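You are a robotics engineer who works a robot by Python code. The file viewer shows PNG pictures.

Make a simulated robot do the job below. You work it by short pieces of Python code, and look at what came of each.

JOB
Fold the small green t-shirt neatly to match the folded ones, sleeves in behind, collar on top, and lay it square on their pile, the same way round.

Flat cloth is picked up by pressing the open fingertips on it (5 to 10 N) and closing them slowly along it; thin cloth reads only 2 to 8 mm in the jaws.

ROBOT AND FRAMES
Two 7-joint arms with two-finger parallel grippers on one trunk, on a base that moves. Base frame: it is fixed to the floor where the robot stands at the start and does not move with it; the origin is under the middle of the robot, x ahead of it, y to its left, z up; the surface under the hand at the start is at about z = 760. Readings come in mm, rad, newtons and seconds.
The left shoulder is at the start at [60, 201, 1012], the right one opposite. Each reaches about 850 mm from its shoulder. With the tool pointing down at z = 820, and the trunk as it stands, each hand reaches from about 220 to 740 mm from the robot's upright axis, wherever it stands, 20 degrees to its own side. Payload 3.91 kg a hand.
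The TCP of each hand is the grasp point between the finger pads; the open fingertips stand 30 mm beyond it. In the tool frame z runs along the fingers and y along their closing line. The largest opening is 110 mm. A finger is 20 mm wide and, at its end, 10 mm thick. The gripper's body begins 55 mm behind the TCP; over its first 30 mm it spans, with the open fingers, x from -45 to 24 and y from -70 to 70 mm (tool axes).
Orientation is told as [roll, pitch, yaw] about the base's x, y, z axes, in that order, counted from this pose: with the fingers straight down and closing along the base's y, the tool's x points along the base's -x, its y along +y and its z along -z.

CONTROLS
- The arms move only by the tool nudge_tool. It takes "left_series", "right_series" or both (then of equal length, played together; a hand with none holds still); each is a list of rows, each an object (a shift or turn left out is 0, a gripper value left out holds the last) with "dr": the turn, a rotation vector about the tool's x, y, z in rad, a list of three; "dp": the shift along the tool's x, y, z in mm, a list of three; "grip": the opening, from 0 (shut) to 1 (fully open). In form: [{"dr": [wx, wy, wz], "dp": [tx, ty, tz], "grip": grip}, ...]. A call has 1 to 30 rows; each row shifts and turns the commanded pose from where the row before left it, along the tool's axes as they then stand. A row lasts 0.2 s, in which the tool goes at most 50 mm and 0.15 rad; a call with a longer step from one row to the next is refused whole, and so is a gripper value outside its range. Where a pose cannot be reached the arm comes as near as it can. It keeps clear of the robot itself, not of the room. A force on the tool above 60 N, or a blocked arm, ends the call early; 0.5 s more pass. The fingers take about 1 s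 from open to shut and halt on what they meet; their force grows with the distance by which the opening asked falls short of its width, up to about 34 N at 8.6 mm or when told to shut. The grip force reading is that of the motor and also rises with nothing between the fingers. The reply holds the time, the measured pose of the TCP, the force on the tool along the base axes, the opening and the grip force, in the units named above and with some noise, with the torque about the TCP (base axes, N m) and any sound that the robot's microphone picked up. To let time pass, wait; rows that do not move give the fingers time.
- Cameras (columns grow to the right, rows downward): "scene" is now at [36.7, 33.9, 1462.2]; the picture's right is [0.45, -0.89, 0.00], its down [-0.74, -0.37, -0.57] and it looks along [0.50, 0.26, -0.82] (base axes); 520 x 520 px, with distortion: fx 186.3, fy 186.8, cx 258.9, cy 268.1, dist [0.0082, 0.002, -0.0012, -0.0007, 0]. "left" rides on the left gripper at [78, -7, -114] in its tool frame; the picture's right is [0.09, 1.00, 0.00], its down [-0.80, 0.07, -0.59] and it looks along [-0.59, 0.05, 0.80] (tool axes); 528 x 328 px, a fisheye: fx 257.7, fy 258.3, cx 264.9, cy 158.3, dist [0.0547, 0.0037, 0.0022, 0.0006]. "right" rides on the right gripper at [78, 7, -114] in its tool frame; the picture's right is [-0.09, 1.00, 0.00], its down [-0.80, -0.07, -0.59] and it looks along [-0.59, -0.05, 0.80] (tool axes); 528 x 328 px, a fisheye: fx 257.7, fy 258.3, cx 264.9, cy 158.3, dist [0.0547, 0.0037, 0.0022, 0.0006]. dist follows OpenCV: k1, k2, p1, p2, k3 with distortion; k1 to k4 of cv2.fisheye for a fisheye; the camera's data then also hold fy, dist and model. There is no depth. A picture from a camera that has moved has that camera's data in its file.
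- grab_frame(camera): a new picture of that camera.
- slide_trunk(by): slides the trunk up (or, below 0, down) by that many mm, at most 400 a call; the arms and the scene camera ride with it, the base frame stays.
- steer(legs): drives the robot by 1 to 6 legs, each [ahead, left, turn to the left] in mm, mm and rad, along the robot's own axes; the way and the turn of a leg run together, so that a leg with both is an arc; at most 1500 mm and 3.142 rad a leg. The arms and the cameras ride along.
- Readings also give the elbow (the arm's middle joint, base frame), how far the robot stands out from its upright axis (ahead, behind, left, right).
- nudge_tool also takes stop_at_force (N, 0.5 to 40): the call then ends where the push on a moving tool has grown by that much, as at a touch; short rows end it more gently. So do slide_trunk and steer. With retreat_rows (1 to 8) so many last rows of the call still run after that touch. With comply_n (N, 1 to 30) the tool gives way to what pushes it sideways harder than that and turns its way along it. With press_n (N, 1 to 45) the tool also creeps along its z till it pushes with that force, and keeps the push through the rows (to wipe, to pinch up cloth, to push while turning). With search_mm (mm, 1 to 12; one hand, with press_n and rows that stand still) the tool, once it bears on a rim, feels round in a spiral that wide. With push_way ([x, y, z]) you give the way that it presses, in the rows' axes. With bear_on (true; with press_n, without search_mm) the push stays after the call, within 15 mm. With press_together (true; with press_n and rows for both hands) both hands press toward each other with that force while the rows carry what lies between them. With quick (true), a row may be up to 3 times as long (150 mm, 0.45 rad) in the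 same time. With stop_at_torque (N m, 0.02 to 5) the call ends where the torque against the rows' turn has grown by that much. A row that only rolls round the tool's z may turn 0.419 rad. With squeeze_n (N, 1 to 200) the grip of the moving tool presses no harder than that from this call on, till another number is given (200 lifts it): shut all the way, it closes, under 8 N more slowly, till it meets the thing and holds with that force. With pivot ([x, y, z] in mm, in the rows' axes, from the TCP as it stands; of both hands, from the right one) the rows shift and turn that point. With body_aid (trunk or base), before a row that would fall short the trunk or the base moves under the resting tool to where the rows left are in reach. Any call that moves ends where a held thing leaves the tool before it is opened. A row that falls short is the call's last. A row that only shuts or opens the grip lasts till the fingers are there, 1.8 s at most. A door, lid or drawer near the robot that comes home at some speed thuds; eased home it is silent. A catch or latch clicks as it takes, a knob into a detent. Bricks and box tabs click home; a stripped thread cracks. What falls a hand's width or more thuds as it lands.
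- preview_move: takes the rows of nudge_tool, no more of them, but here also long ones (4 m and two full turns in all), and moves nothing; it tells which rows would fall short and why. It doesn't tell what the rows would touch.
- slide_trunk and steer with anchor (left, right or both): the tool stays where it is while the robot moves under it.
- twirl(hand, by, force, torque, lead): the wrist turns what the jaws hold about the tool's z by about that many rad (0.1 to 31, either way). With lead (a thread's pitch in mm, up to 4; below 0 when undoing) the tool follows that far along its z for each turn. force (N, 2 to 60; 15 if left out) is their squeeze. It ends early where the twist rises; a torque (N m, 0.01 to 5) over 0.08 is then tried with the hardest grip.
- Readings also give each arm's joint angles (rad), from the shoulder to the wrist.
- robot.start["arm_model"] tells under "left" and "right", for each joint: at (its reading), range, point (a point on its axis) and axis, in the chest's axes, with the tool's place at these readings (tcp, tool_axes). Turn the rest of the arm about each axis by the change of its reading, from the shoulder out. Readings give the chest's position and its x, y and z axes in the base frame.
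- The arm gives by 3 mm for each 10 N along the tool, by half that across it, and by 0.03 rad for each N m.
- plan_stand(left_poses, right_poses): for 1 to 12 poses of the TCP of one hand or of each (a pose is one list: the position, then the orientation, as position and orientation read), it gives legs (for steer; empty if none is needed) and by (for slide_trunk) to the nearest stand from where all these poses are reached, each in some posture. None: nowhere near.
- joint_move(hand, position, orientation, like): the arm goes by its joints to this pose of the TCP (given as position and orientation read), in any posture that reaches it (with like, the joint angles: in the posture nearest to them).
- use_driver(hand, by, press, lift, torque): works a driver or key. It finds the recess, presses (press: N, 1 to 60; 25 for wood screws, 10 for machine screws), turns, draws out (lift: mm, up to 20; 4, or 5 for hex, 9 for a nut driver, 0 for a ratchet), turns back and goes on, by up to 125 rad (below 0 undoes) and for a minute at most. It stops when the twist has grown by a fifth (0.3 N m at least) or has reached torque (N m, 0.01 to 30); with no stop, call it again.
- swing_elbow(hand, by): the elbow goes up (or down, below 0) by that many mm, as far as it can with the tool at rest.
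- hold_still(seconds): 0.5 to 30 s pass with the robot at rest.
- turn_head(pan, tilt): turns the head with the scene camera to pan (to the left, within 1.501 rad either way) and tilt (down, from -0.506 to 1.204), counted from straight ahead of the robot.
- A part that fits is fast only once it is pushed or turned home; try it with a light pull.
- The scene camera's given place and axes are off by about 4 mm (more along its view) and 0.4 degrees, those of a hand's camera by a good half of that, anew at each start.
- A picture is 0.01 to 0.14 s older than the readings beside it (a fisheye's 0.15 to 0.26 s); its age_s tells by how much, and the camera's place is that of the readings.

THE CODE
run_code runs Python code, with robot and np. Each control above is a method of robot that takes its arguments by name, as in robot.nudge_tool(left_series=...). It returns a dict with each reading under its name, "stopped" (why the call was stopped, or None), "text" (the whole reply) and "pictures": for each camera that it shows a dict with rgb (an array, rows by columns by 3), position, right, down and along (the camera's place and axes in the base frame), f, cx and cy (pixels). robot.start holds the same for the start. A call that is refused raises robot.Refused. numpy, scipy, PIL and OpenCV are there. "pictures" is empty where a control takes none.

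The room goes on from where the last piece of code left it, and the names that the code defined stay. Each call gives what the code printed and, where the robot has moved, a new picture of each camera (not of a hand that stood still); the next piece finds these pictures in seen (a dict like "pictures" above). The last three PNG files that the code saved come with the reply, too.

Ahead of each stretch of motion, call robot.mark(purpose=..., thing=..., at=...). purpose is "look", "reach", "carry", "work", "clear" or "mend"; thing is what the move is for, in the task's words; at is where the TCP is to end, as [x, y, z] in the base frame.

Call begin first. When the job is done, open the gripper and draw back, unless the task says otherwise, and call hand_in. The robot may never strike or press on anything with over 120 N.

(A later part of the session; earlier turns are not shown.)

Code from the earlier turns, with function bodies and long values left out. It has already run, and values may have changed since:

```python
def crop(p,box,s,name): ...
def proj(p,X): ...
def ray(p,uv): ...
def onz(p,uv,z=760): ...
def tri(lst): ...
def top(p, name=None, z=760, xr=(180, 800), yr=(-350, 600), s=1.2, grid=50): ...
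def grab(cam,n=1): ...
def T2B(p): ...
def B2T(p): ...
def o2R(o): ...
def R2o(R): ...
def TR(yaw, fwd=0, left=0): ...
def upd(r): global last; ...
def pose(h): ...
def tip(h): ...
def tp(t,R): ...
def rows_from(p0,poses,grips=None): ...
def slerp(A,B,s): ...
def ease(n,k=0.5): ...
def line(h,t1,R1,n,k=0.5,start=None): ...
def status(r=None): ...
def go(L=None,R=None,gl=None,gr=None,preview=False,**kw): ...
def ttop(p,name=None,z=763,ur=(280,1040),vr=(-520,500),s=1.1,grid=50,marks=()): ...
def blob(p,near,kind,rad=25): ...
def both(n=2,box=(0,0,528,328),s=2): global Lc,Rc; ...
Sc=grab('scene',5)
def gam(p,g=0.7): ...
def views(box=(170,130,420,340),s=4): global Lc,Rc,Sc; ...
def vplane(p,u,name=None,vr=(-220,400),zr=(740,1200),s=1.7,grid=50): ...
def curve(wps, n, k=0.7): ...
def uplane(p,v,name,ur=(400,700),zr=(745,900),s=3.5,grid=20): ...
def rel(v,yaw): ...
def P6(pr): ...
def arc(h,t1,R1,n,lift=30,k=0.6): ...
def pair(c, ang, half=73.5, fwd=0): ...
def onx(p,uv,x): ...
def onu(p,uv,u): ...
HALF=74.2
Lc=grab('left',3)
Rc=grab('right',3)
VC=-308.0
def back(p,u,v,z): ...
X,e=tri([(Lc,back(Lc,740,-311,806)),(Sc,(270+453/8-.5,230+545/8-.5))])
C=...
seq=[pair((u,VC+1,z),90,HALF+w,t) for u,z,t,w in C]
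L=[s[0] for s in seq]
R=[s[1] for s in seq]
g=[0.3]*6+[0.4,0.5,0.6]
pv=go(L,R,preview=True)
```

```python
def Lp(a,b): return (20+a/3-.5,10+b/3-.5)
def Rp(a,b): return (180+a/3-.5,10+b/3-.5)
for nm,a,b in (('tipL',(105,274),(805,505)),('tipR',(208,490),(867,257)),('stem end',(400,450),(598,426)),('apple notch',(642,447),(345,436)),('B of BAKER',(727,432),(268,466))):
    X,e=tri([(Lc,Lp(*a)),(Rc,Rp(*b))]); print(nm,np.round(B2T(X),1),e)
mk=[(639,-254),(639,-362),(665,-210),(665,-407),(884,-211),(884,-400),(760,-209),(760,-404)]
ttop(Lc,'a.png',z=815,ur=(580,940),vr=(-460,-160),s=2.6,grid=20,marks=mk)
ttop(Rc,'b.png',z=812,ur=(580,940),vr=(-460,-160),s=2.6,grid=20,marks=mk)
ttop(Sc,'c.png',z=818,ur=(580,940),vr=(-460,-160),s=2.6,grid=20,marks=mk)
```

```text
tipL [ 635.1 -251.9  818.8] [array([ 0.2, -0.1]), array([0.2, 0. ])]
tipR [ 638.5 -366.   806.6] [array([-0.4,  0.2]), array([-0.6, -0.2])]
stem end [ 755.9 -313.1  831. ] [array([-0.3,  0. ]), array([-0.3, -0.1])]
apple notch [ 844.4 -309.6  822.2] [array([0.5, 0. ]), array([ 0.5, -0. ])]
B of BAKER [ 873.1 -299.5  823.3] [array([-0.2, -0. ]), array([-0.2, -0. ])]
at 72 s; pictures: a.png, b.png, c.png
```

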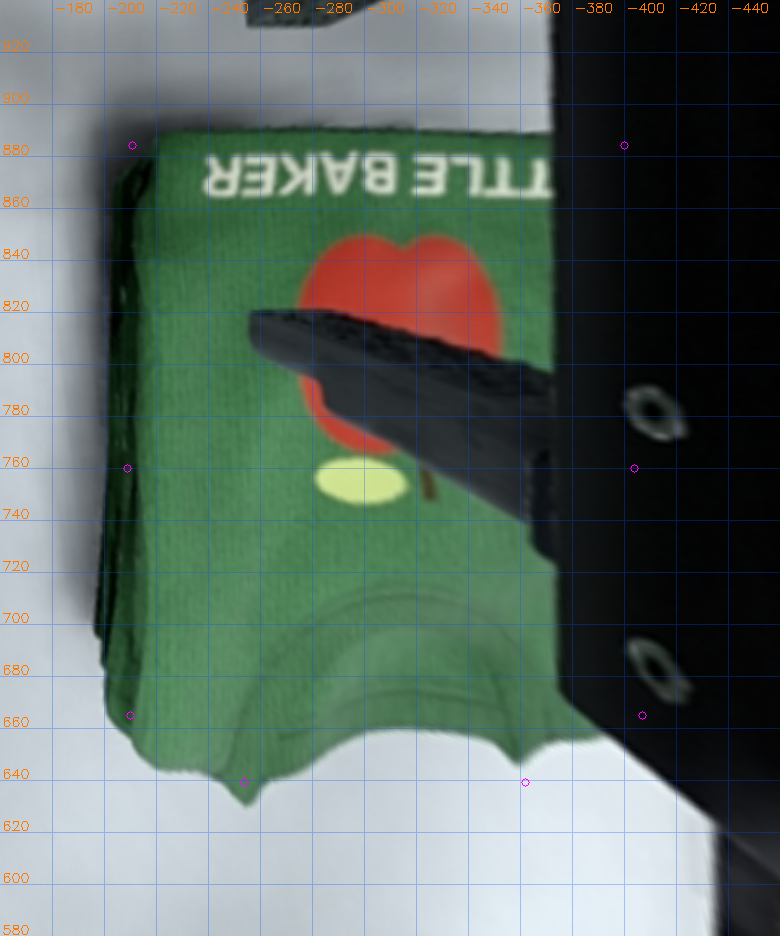

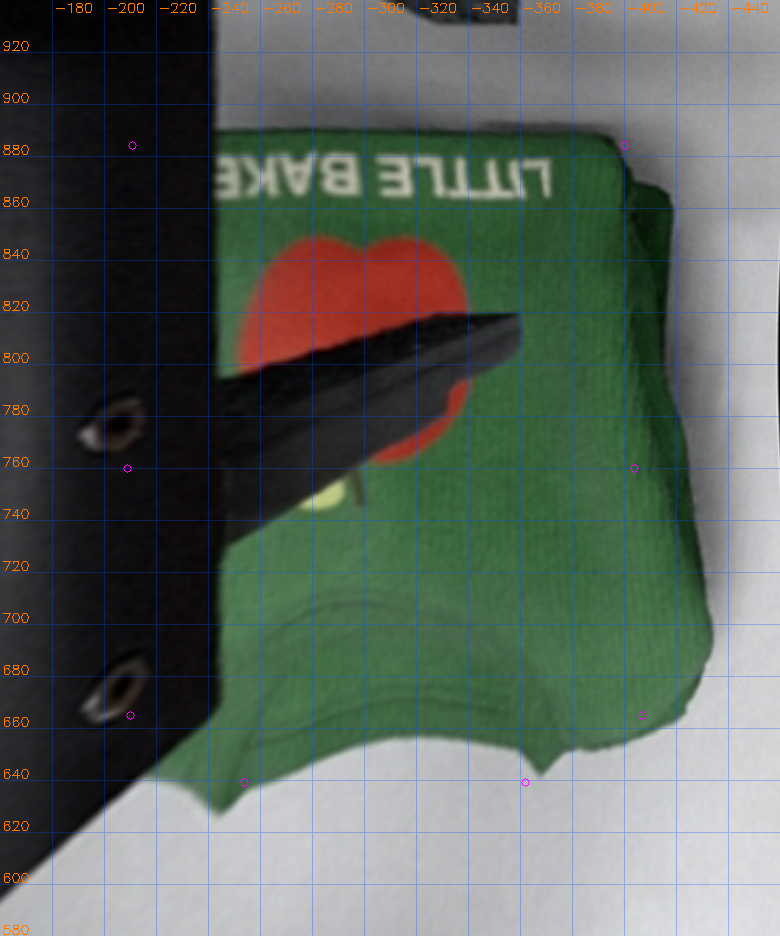

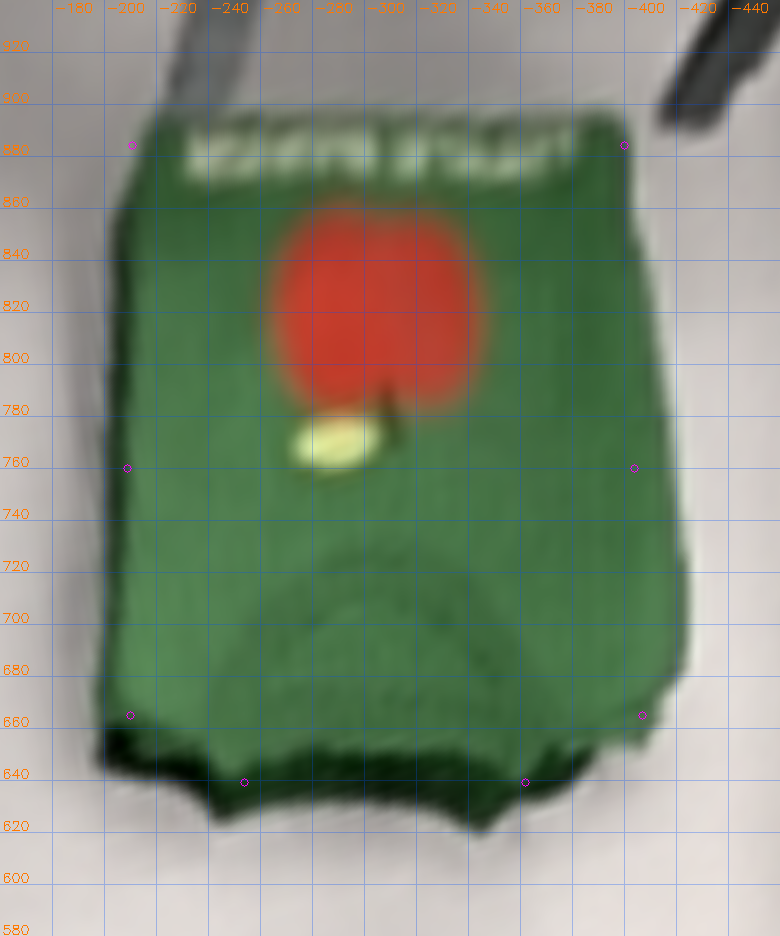

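```python
robot.mark(purpose='reach',thing='small green t-shirt (square its right edge on the pile)',at=[float(x) for x in tp((715,-462,790),TR(90))[0]])
L=arc('left',(680,-140,950),TR(-90),9,lift=0); R=arc('right',(715,-468,850),TR(90),9,lift=15)
pv=go(L,R,preview=True)
if 'every row' in pv['text']:
    r=go(L,R,gl=np.linspace(0.65,1,9),gr=0.42)
    views((270,230,420,380),7)
    crop(gam(Lc,0.6),(120,0,500,220),3,'a.png');crop(gam(Rc,0.6),(30,0,430,220),3,'b.png')
```

```text
every row is in reach
stopped: None clock 73.9
left tip(T) [ 680.5 -139.8  949.5] z(T) [-0. -0. -1.] x(T) [ 0.01  1.   -0.  ] F [0.4, -0.1, 0.1] gap 110.0 gf 0.0 q [-0.401, 0.681, 0.019, 1.953, -0.513, 0.719, -0.55] el [554.0, 143.0, 1420.0]
right tip(T) [ 715.9 -468.8  850.2] z(T) [ 0.  0. -1.] x(T) [ 0. -1. -0.] F [-0.2, 0.1, 0.1] gap 46.4 gf 0.1 q [0.284, 0.864, 0.159, 1.676, -0.771, 0.691, -1.314] el [606.0, -415.0, 1326.0]
at 74 s; pictures: scene, right, left, c.png, a.png, b.png
```

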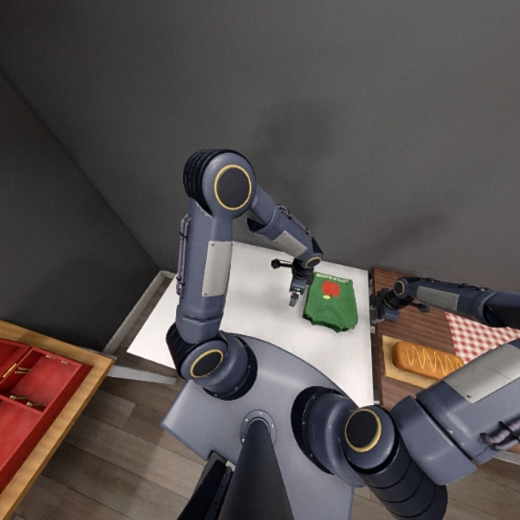

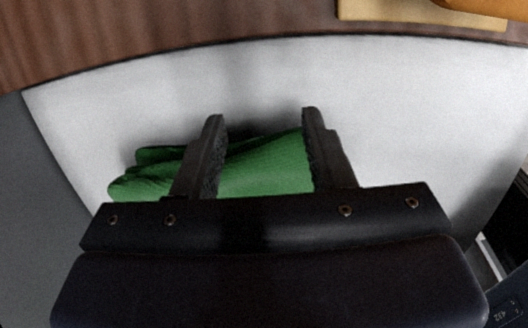

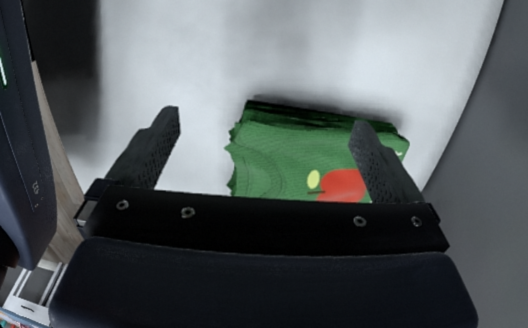

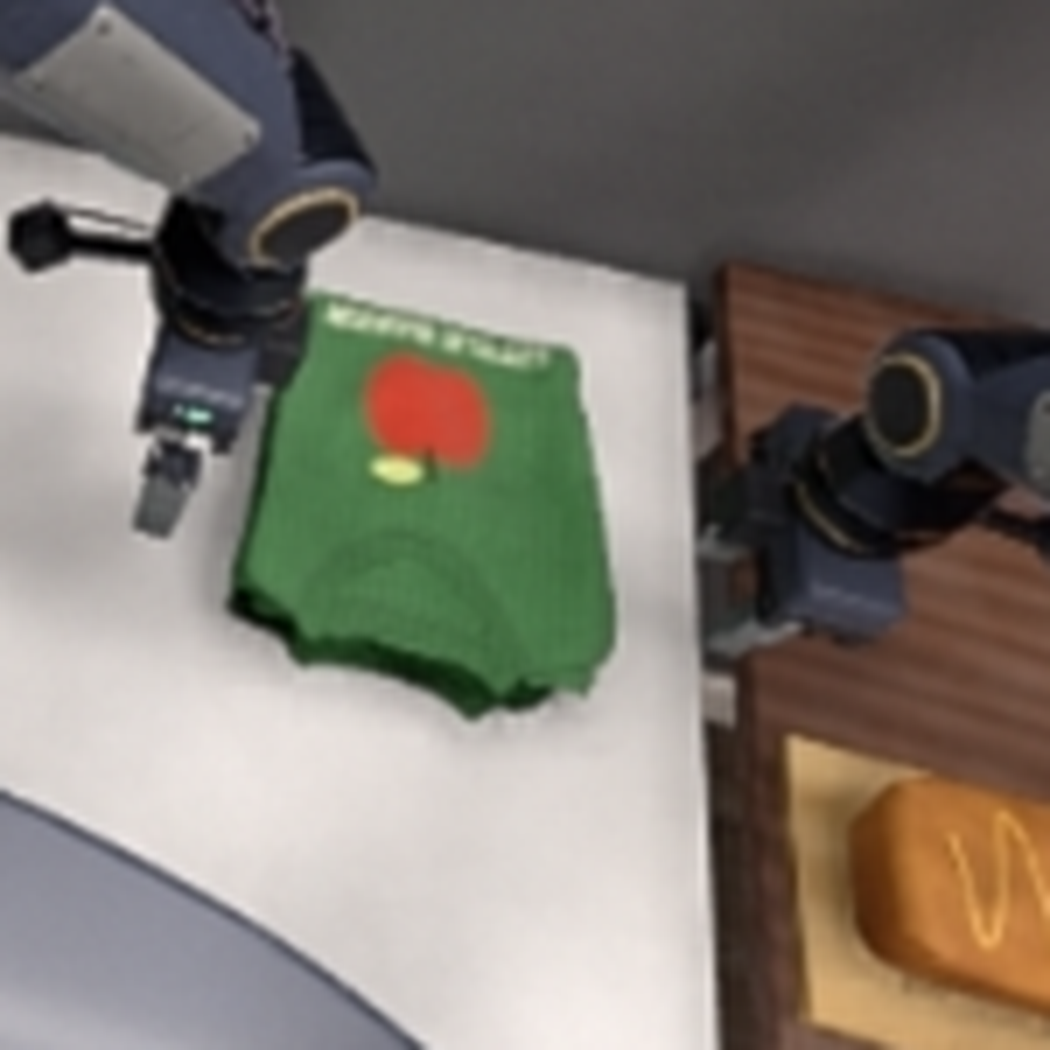

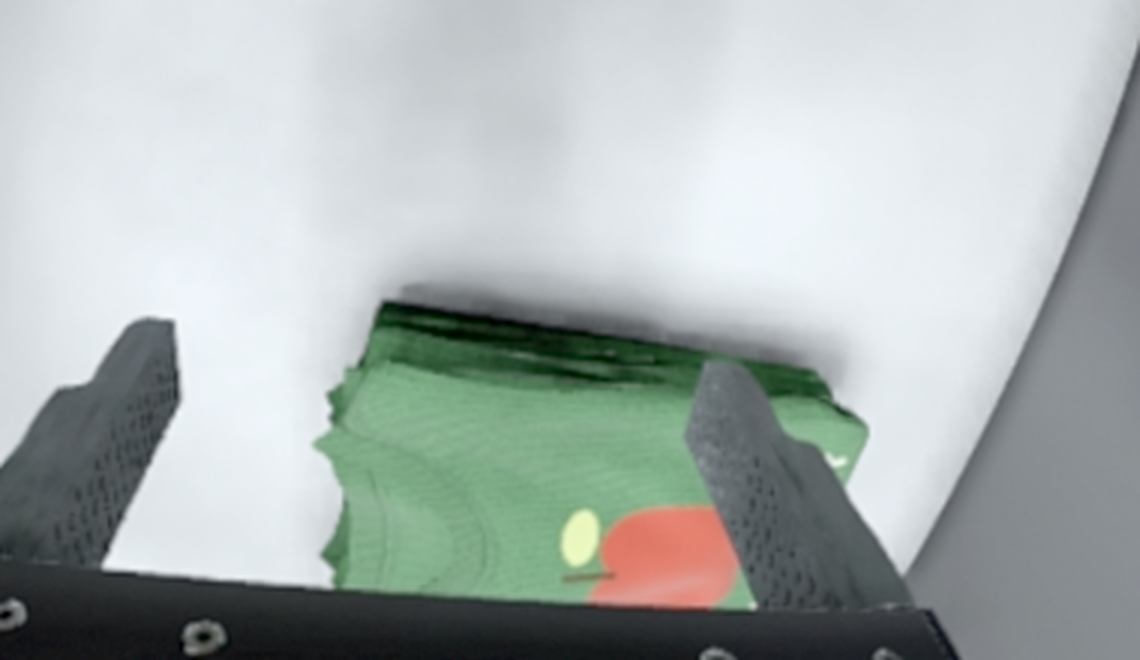

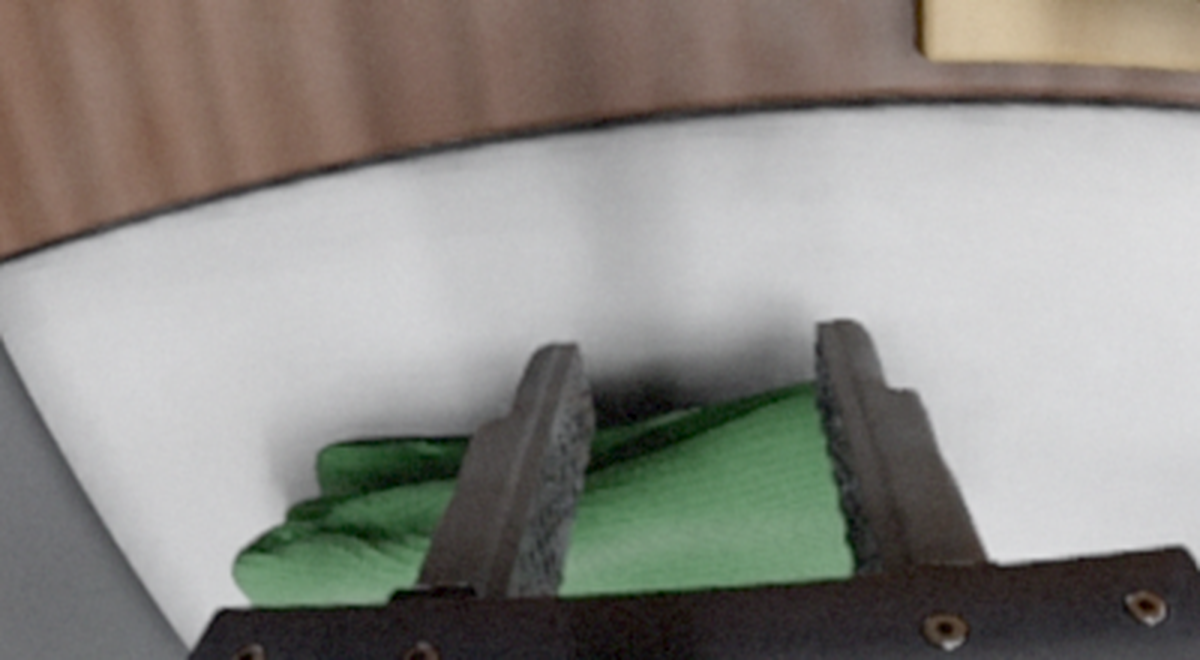

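```python
Rside=Rc
print('cam',B2T(Rc['position']))
for a,b in [(812,383),(760,393),(700,407),(600,432),(460,437),(330,443),(440,480),(300,505)]:
    uv=(30+a/3-.5,b/3-.5); print((a,b),[np.round(B2T(onz(Rc,uv,z))[:2]) for z in (765,780,790,800,812)])
cp=np.array([868.7,-391.6-78,897.4+144])
for u,v in [(695,-434),(720,-431),(760,-424),(800,-416),(665,-423)]:
    print((u,v),[np.round((cp+(np.array([u,v,812])-cp)*(cp[2]-z)/(cp[2]-812))[:2]) for z in (780,790,800)])
```

```text
cam [ 708.40250763 -547.35196829  994.1       ]
(812, 383) [array([ 685., -414.]), array([ 686., -423.]), array([ 687., -428.]), array([ 688., -434.]), array([ 689., -441.])]
(760, 393) [array([ 703., -411.]), array([ 703., -420.]), array([ 703., -426.]), array([ 703., -432.]), array([ 704., -439.])]
(700, 407) [array([ 724., -407.]), array([ 723., -417.]), array([ 722., -423.]), array([ 721., -429.]), array([ 720., -436.])]
(600, 432) [array([ 760., -400.]), array([ 757., -410.]), array([ 754., -416.]), array([ 752., -423.]), array([ 750., -430.])]
(460, 437) [array([ 812., -403.]), array([ 806., -412.]), array([ 801., -419.]), array([ 797., -425.]), array([ 791., -433.])]
(330, 443) [array([ 866., -406.]), array([ 856., -415.]), array([ 849., -421.]), array([ 842., -427.]), array([ 834., -435.])]
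(440, 480) [array([ 826., -384.]), array([ 818., -395.]), array([ 813., -402.]), array([ 808., -409.]), array([ 802., -418.])]
(300, 505) [array([ 893., -377.]), array([ 881., -388.]), array([ 873., -396.]), array([ 865., -403.]), array([ 855., -412.])]
(695, -434) [array([ 671., -429.]), array([ 678., -431.]), array([ 686., -432.])]
(720, -431) [array([ 699., -426.]), array([ 706., -427.]), array([ 712., -429.])]
(760, -424) [array([ 745., -418.]), array([ 750., -420.]), array([ 754., -422.])]
(800, -416) [array([ 790., -409.]), array([ 793., -411.]), array([ 796., -413.])]
(665, -423) [array([ 637., -416.]), array([ 645., -419.]), array([ 654., -421.])]
at 74 s; pictures: none, as the robot has not moved
```

```python
R=[tp(p,TR(90)) for p in [(714,-466,835),(712,-461,810),(711,-455,792),(711,-447,786)]]
r=go(None,R)
robot.mark(purpose='work',thing='small green t-shirt (square its right edge on the pile)',at=[float(x) for x in tp((711,-419,780),TR(90))[0]])
R=line('right',(711,-418,781),TR(90),7,k=0.3)
r=go(None,R,stop_at_force=3)
views((270,230,420,380),7)
crop(gam(Lc,0.6),(120,0,500,220),3,'a.png');crop(gam(Rc,0.6),(30,0,430,220),3,'b.png')
```

```text
stopped: None clock 75.1
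left tip(T) [ 680.6 -139.7  949.3] z(T) [-0. -0. -1.] x(T) [ 0.01  1.   -0.  ] F [0.2, -0.2, 0.0] gap 110.0 gf 0.0 q [-0.401, 0.682, 0.019, 1.951, -0.513, 0.721, -0.552] el [555.0, 143.0, 1419.0]
right tip(T) [ 710.2 -447.4  785.7] z(T) [-0.   -0.01 -1.  ] x(T) [-0.   -1.    0.01] F [-0.1, 0.0, 0.3] gap 46.4 gf 0.0 q [0.225, 1.021, 0.066, 1.662, -0.853, 0.555, -1.189] el [640.0, -393.0, 1288.0]
stopped: None clock 77.1
left tip(T) [ 680.5 -139.8  949.3] z(T) [-0. -0. -1.] x(T) [ 0.01  1.   -0.  ] F [0.3, -0.2, 0.1] gap 110.0 gf 0.1 q [-0.401, 0.682, 0.019, 1.951, -0.513, 0.721, -0.552] el [555.0, 143.0, 1419.0]
right tip(T) [ 711.  -417.4  781.5] z(T) [-0.  0. -1.] x(T) [ 0. -1. -0.] F [0.0, -0.9, -0.1] gap 46.4 gf 0.0 q [0.162, 1.045, 0.054, 1.682, -0.859, 0.525, -1.115] el [648.0, -374.0, 1287.0]
at 77 s; pictures: scene, right, c.png, a.png, b.png
```

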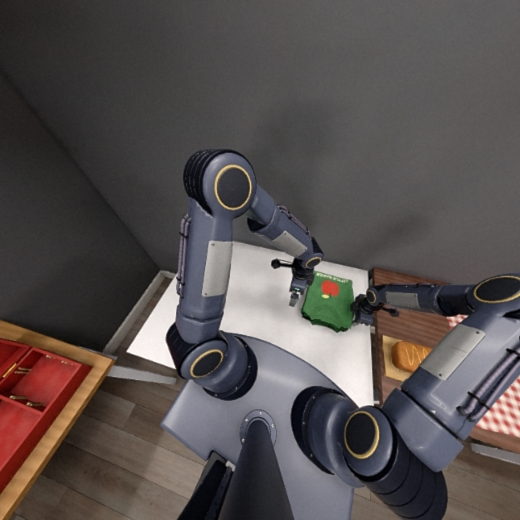

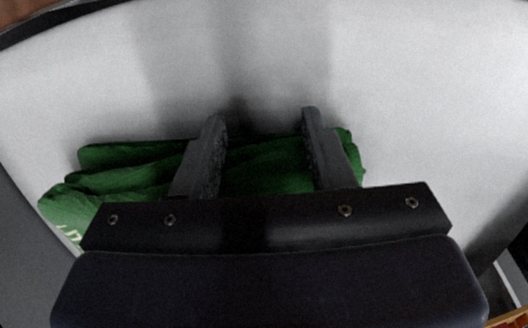

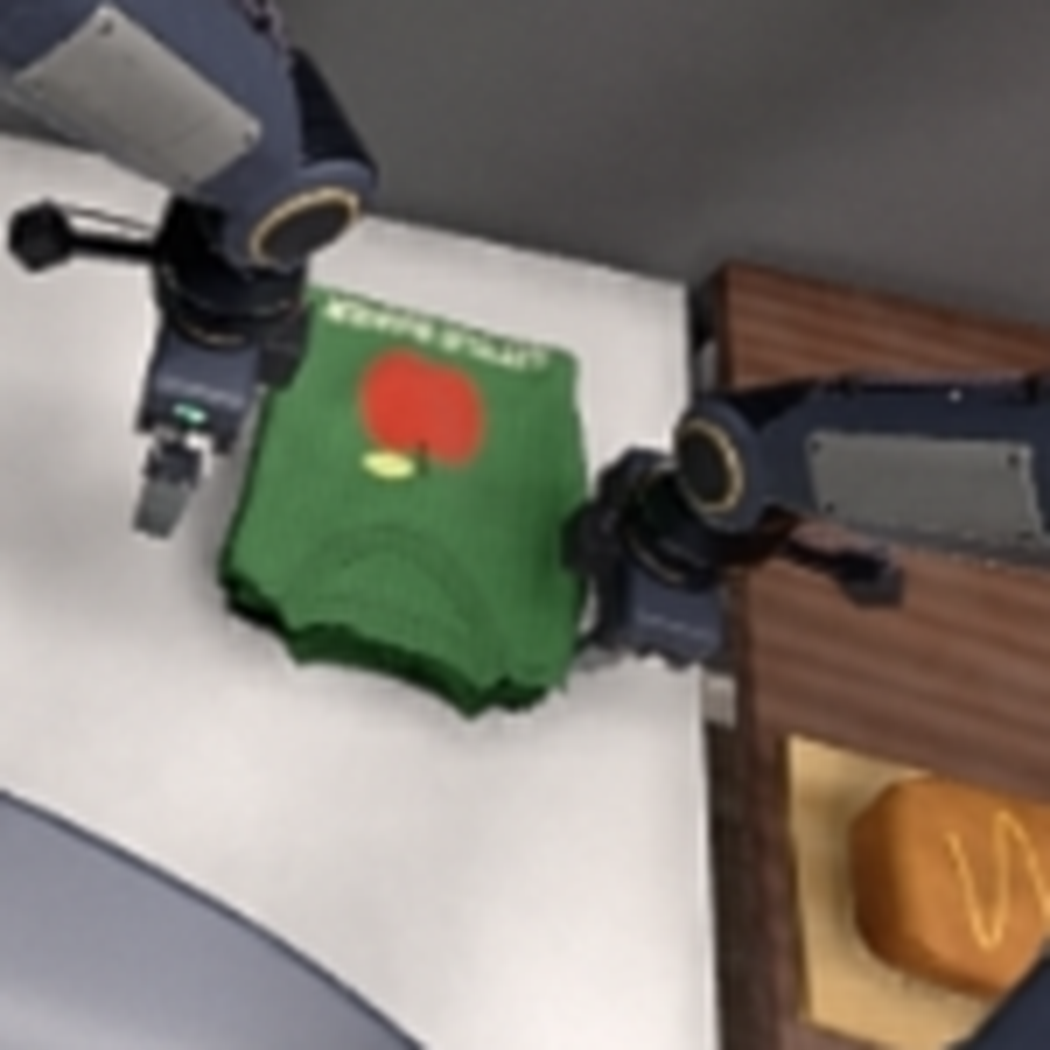

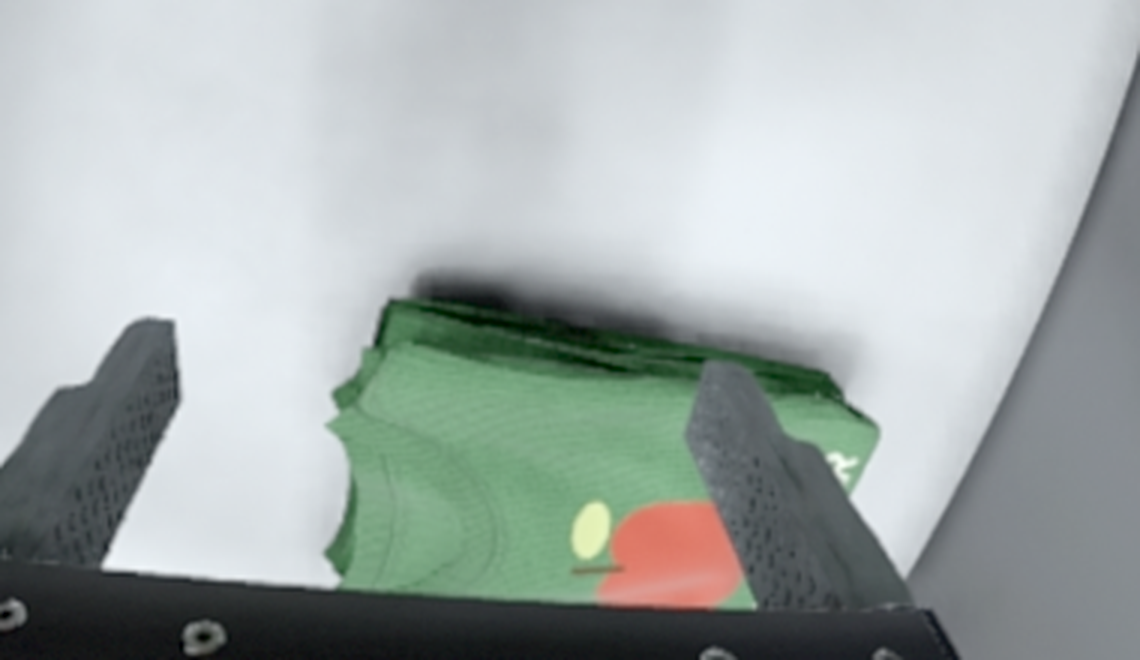

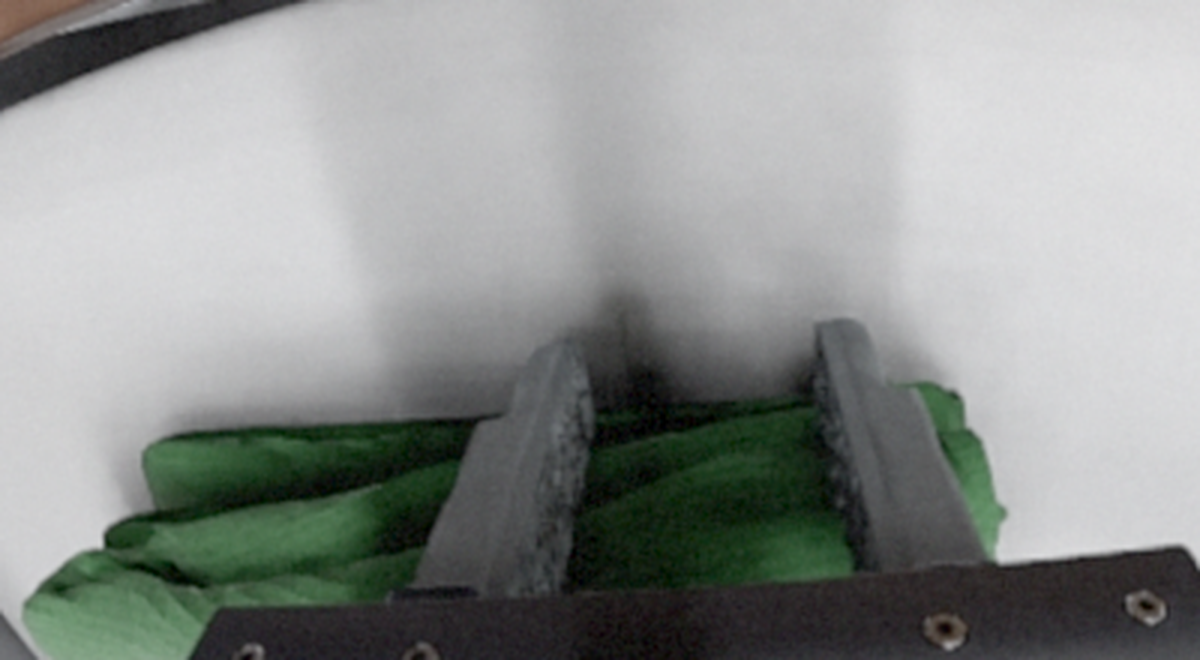

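```python
robot.mark(purpose='clear',thing='small green t-shirt',at=[float(x) for x in tp((680,-440,960),TR(90))[0]])
R=[tp(p,TR(90)) for p in [(711,-426,781),(711,-442,784),(710,-456,797),(706,-462,830),(698,-458,872),(690,-450,912),(683,-443,944),(680,-440,960)]]
r=go(None,R,gr=[0.42,0.42,0.5,0.6,0.75,0.9,1,1])
views((270,230,420,380),7)
mk=[(639,-254),(639,-362),(665,-210),(665,-407),(884,-211),(884,-400),(760,-209),(760,-404)]
ttop(Lc,'a.png',z=810,ur=(580,940),vr=(-460,-160),s=2.6,grid=20,marks=mk)
ttop(Rc,'b.png',z=808,ur=(580,940),vr=(-460,-160),s=2.6,grid=20,marks=mk)
```

```text
stopped: None clock 79.3
left tip(T) [ 680.6 -139.9  949.3] z(T) [-0. -0. -1.] x(T) [ 0.01  1.   -0.  ] F [0.2, -0.1, 0.2] gap 110.0 gf 0.2 q [-0.4, 0.684, 0.019, 1.95, -0.511, 0.721, -0.553] el [555.0, 143.0, 1419.0]
right tip(T) [ 679.9 -439.4  960.2] z(T) [ 0. -0. -1.] x(T) [ 0. -1.  0.] F [-0.2, 0.1, 0.3] gap 110.0 gf 0.1 q [0.223, 0.557, 0.241, 1.848, -0.656, 0.855, -1.309] el [533.0, -408.0, 1400.0]
at 79 s; pictures: scene, right, c.png, a.png, b.png
```

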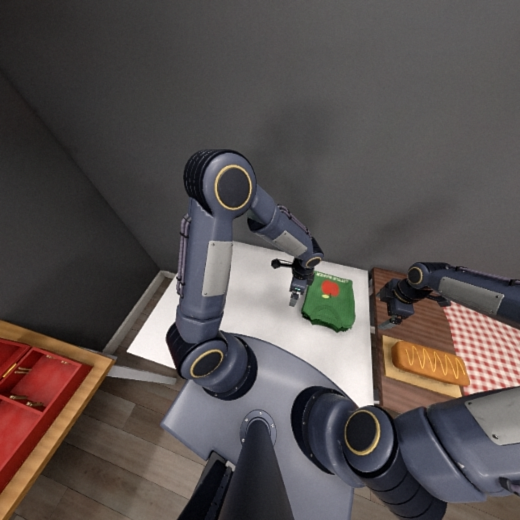

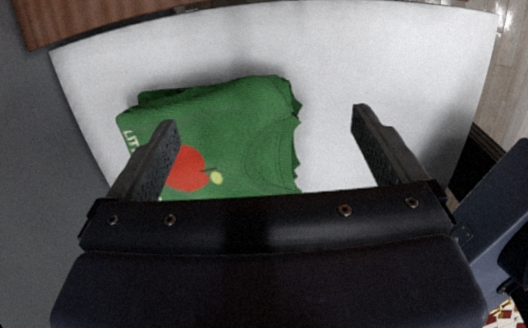

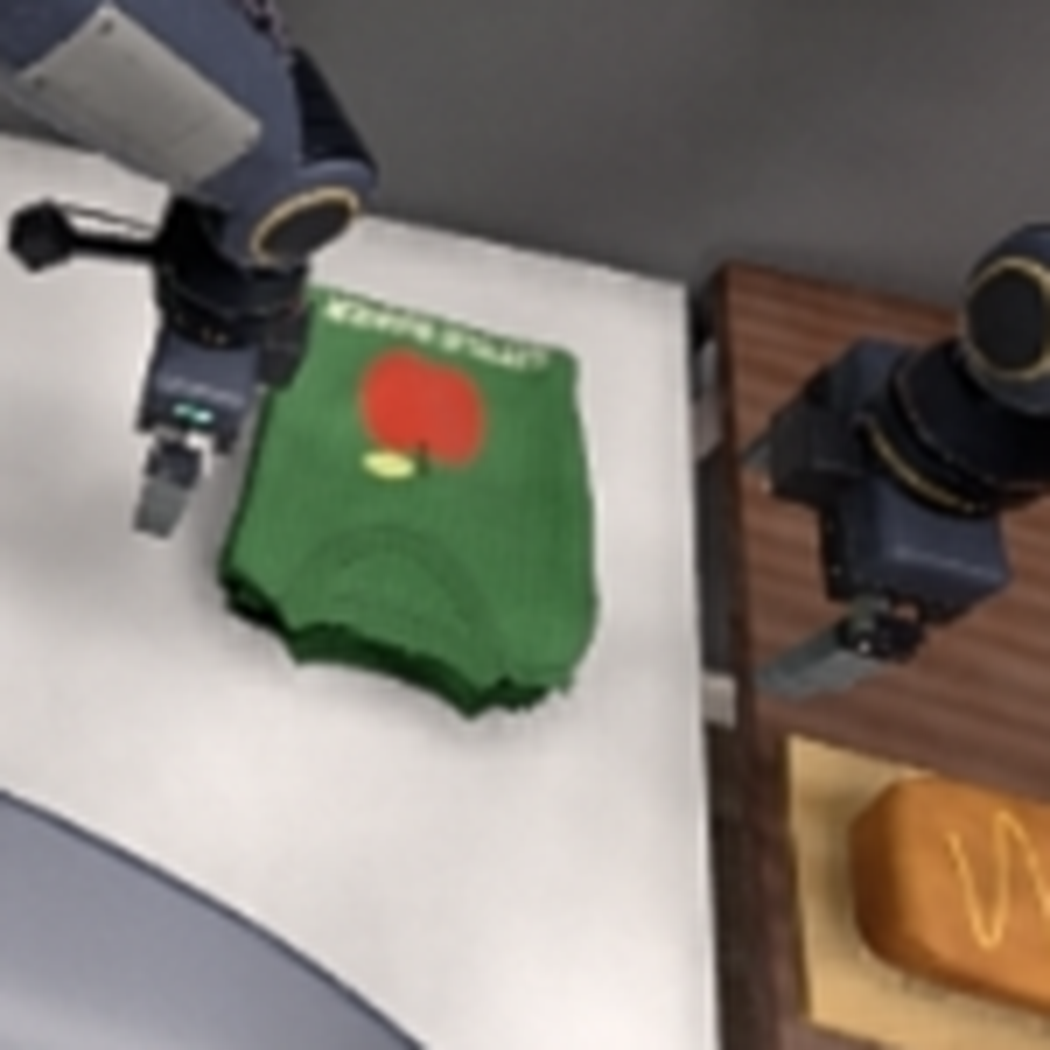

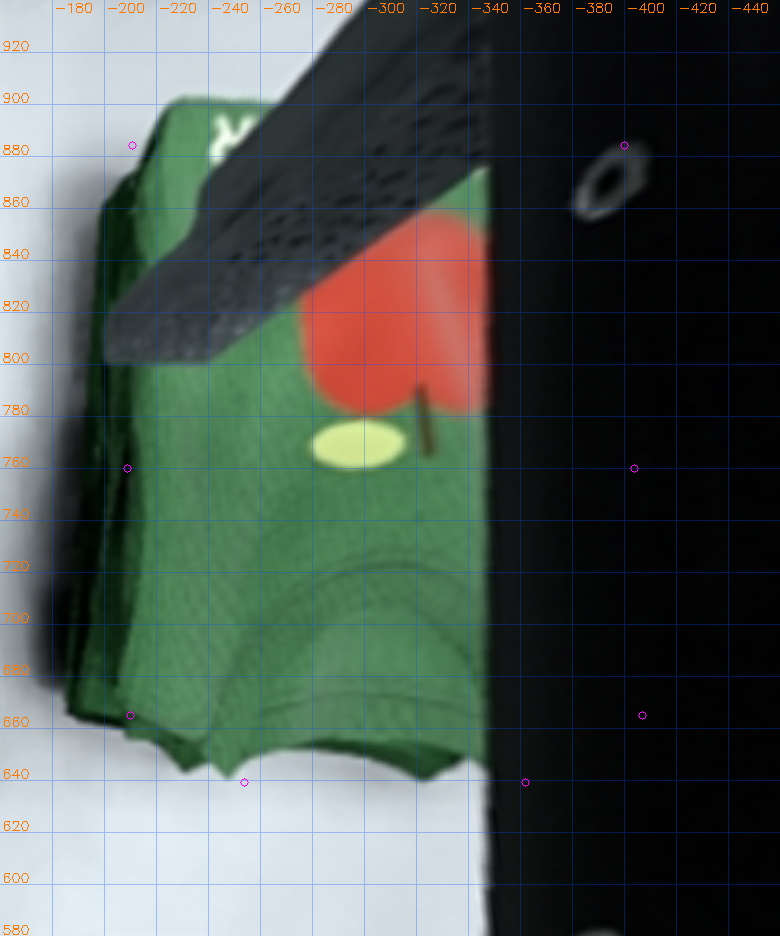

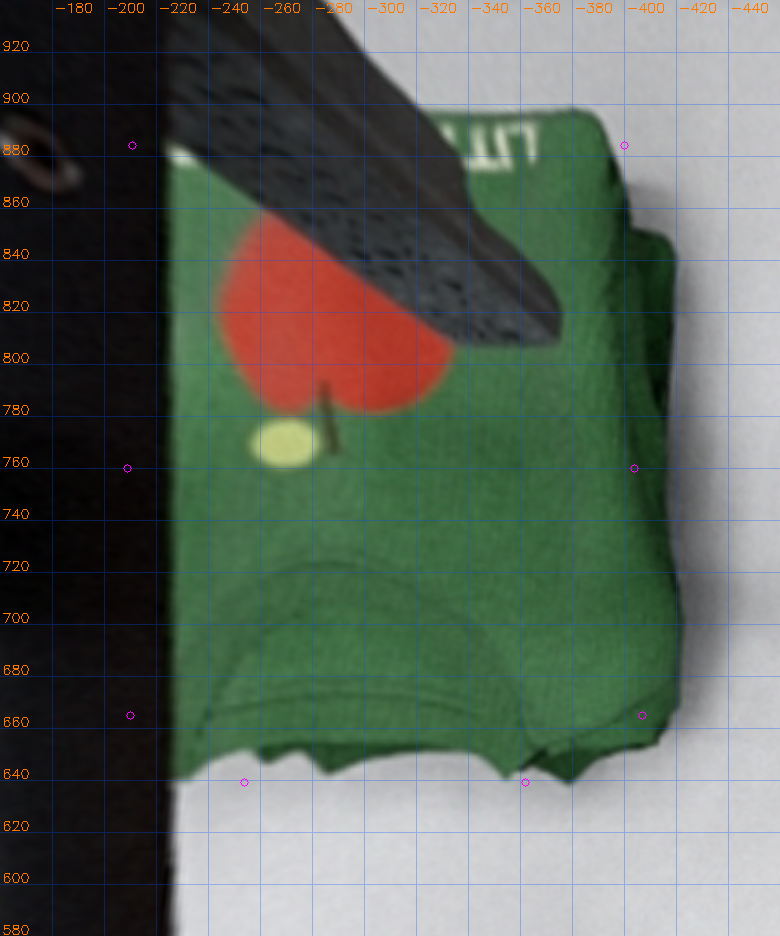

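Request:
hand_in()

```text
Handed in.
```

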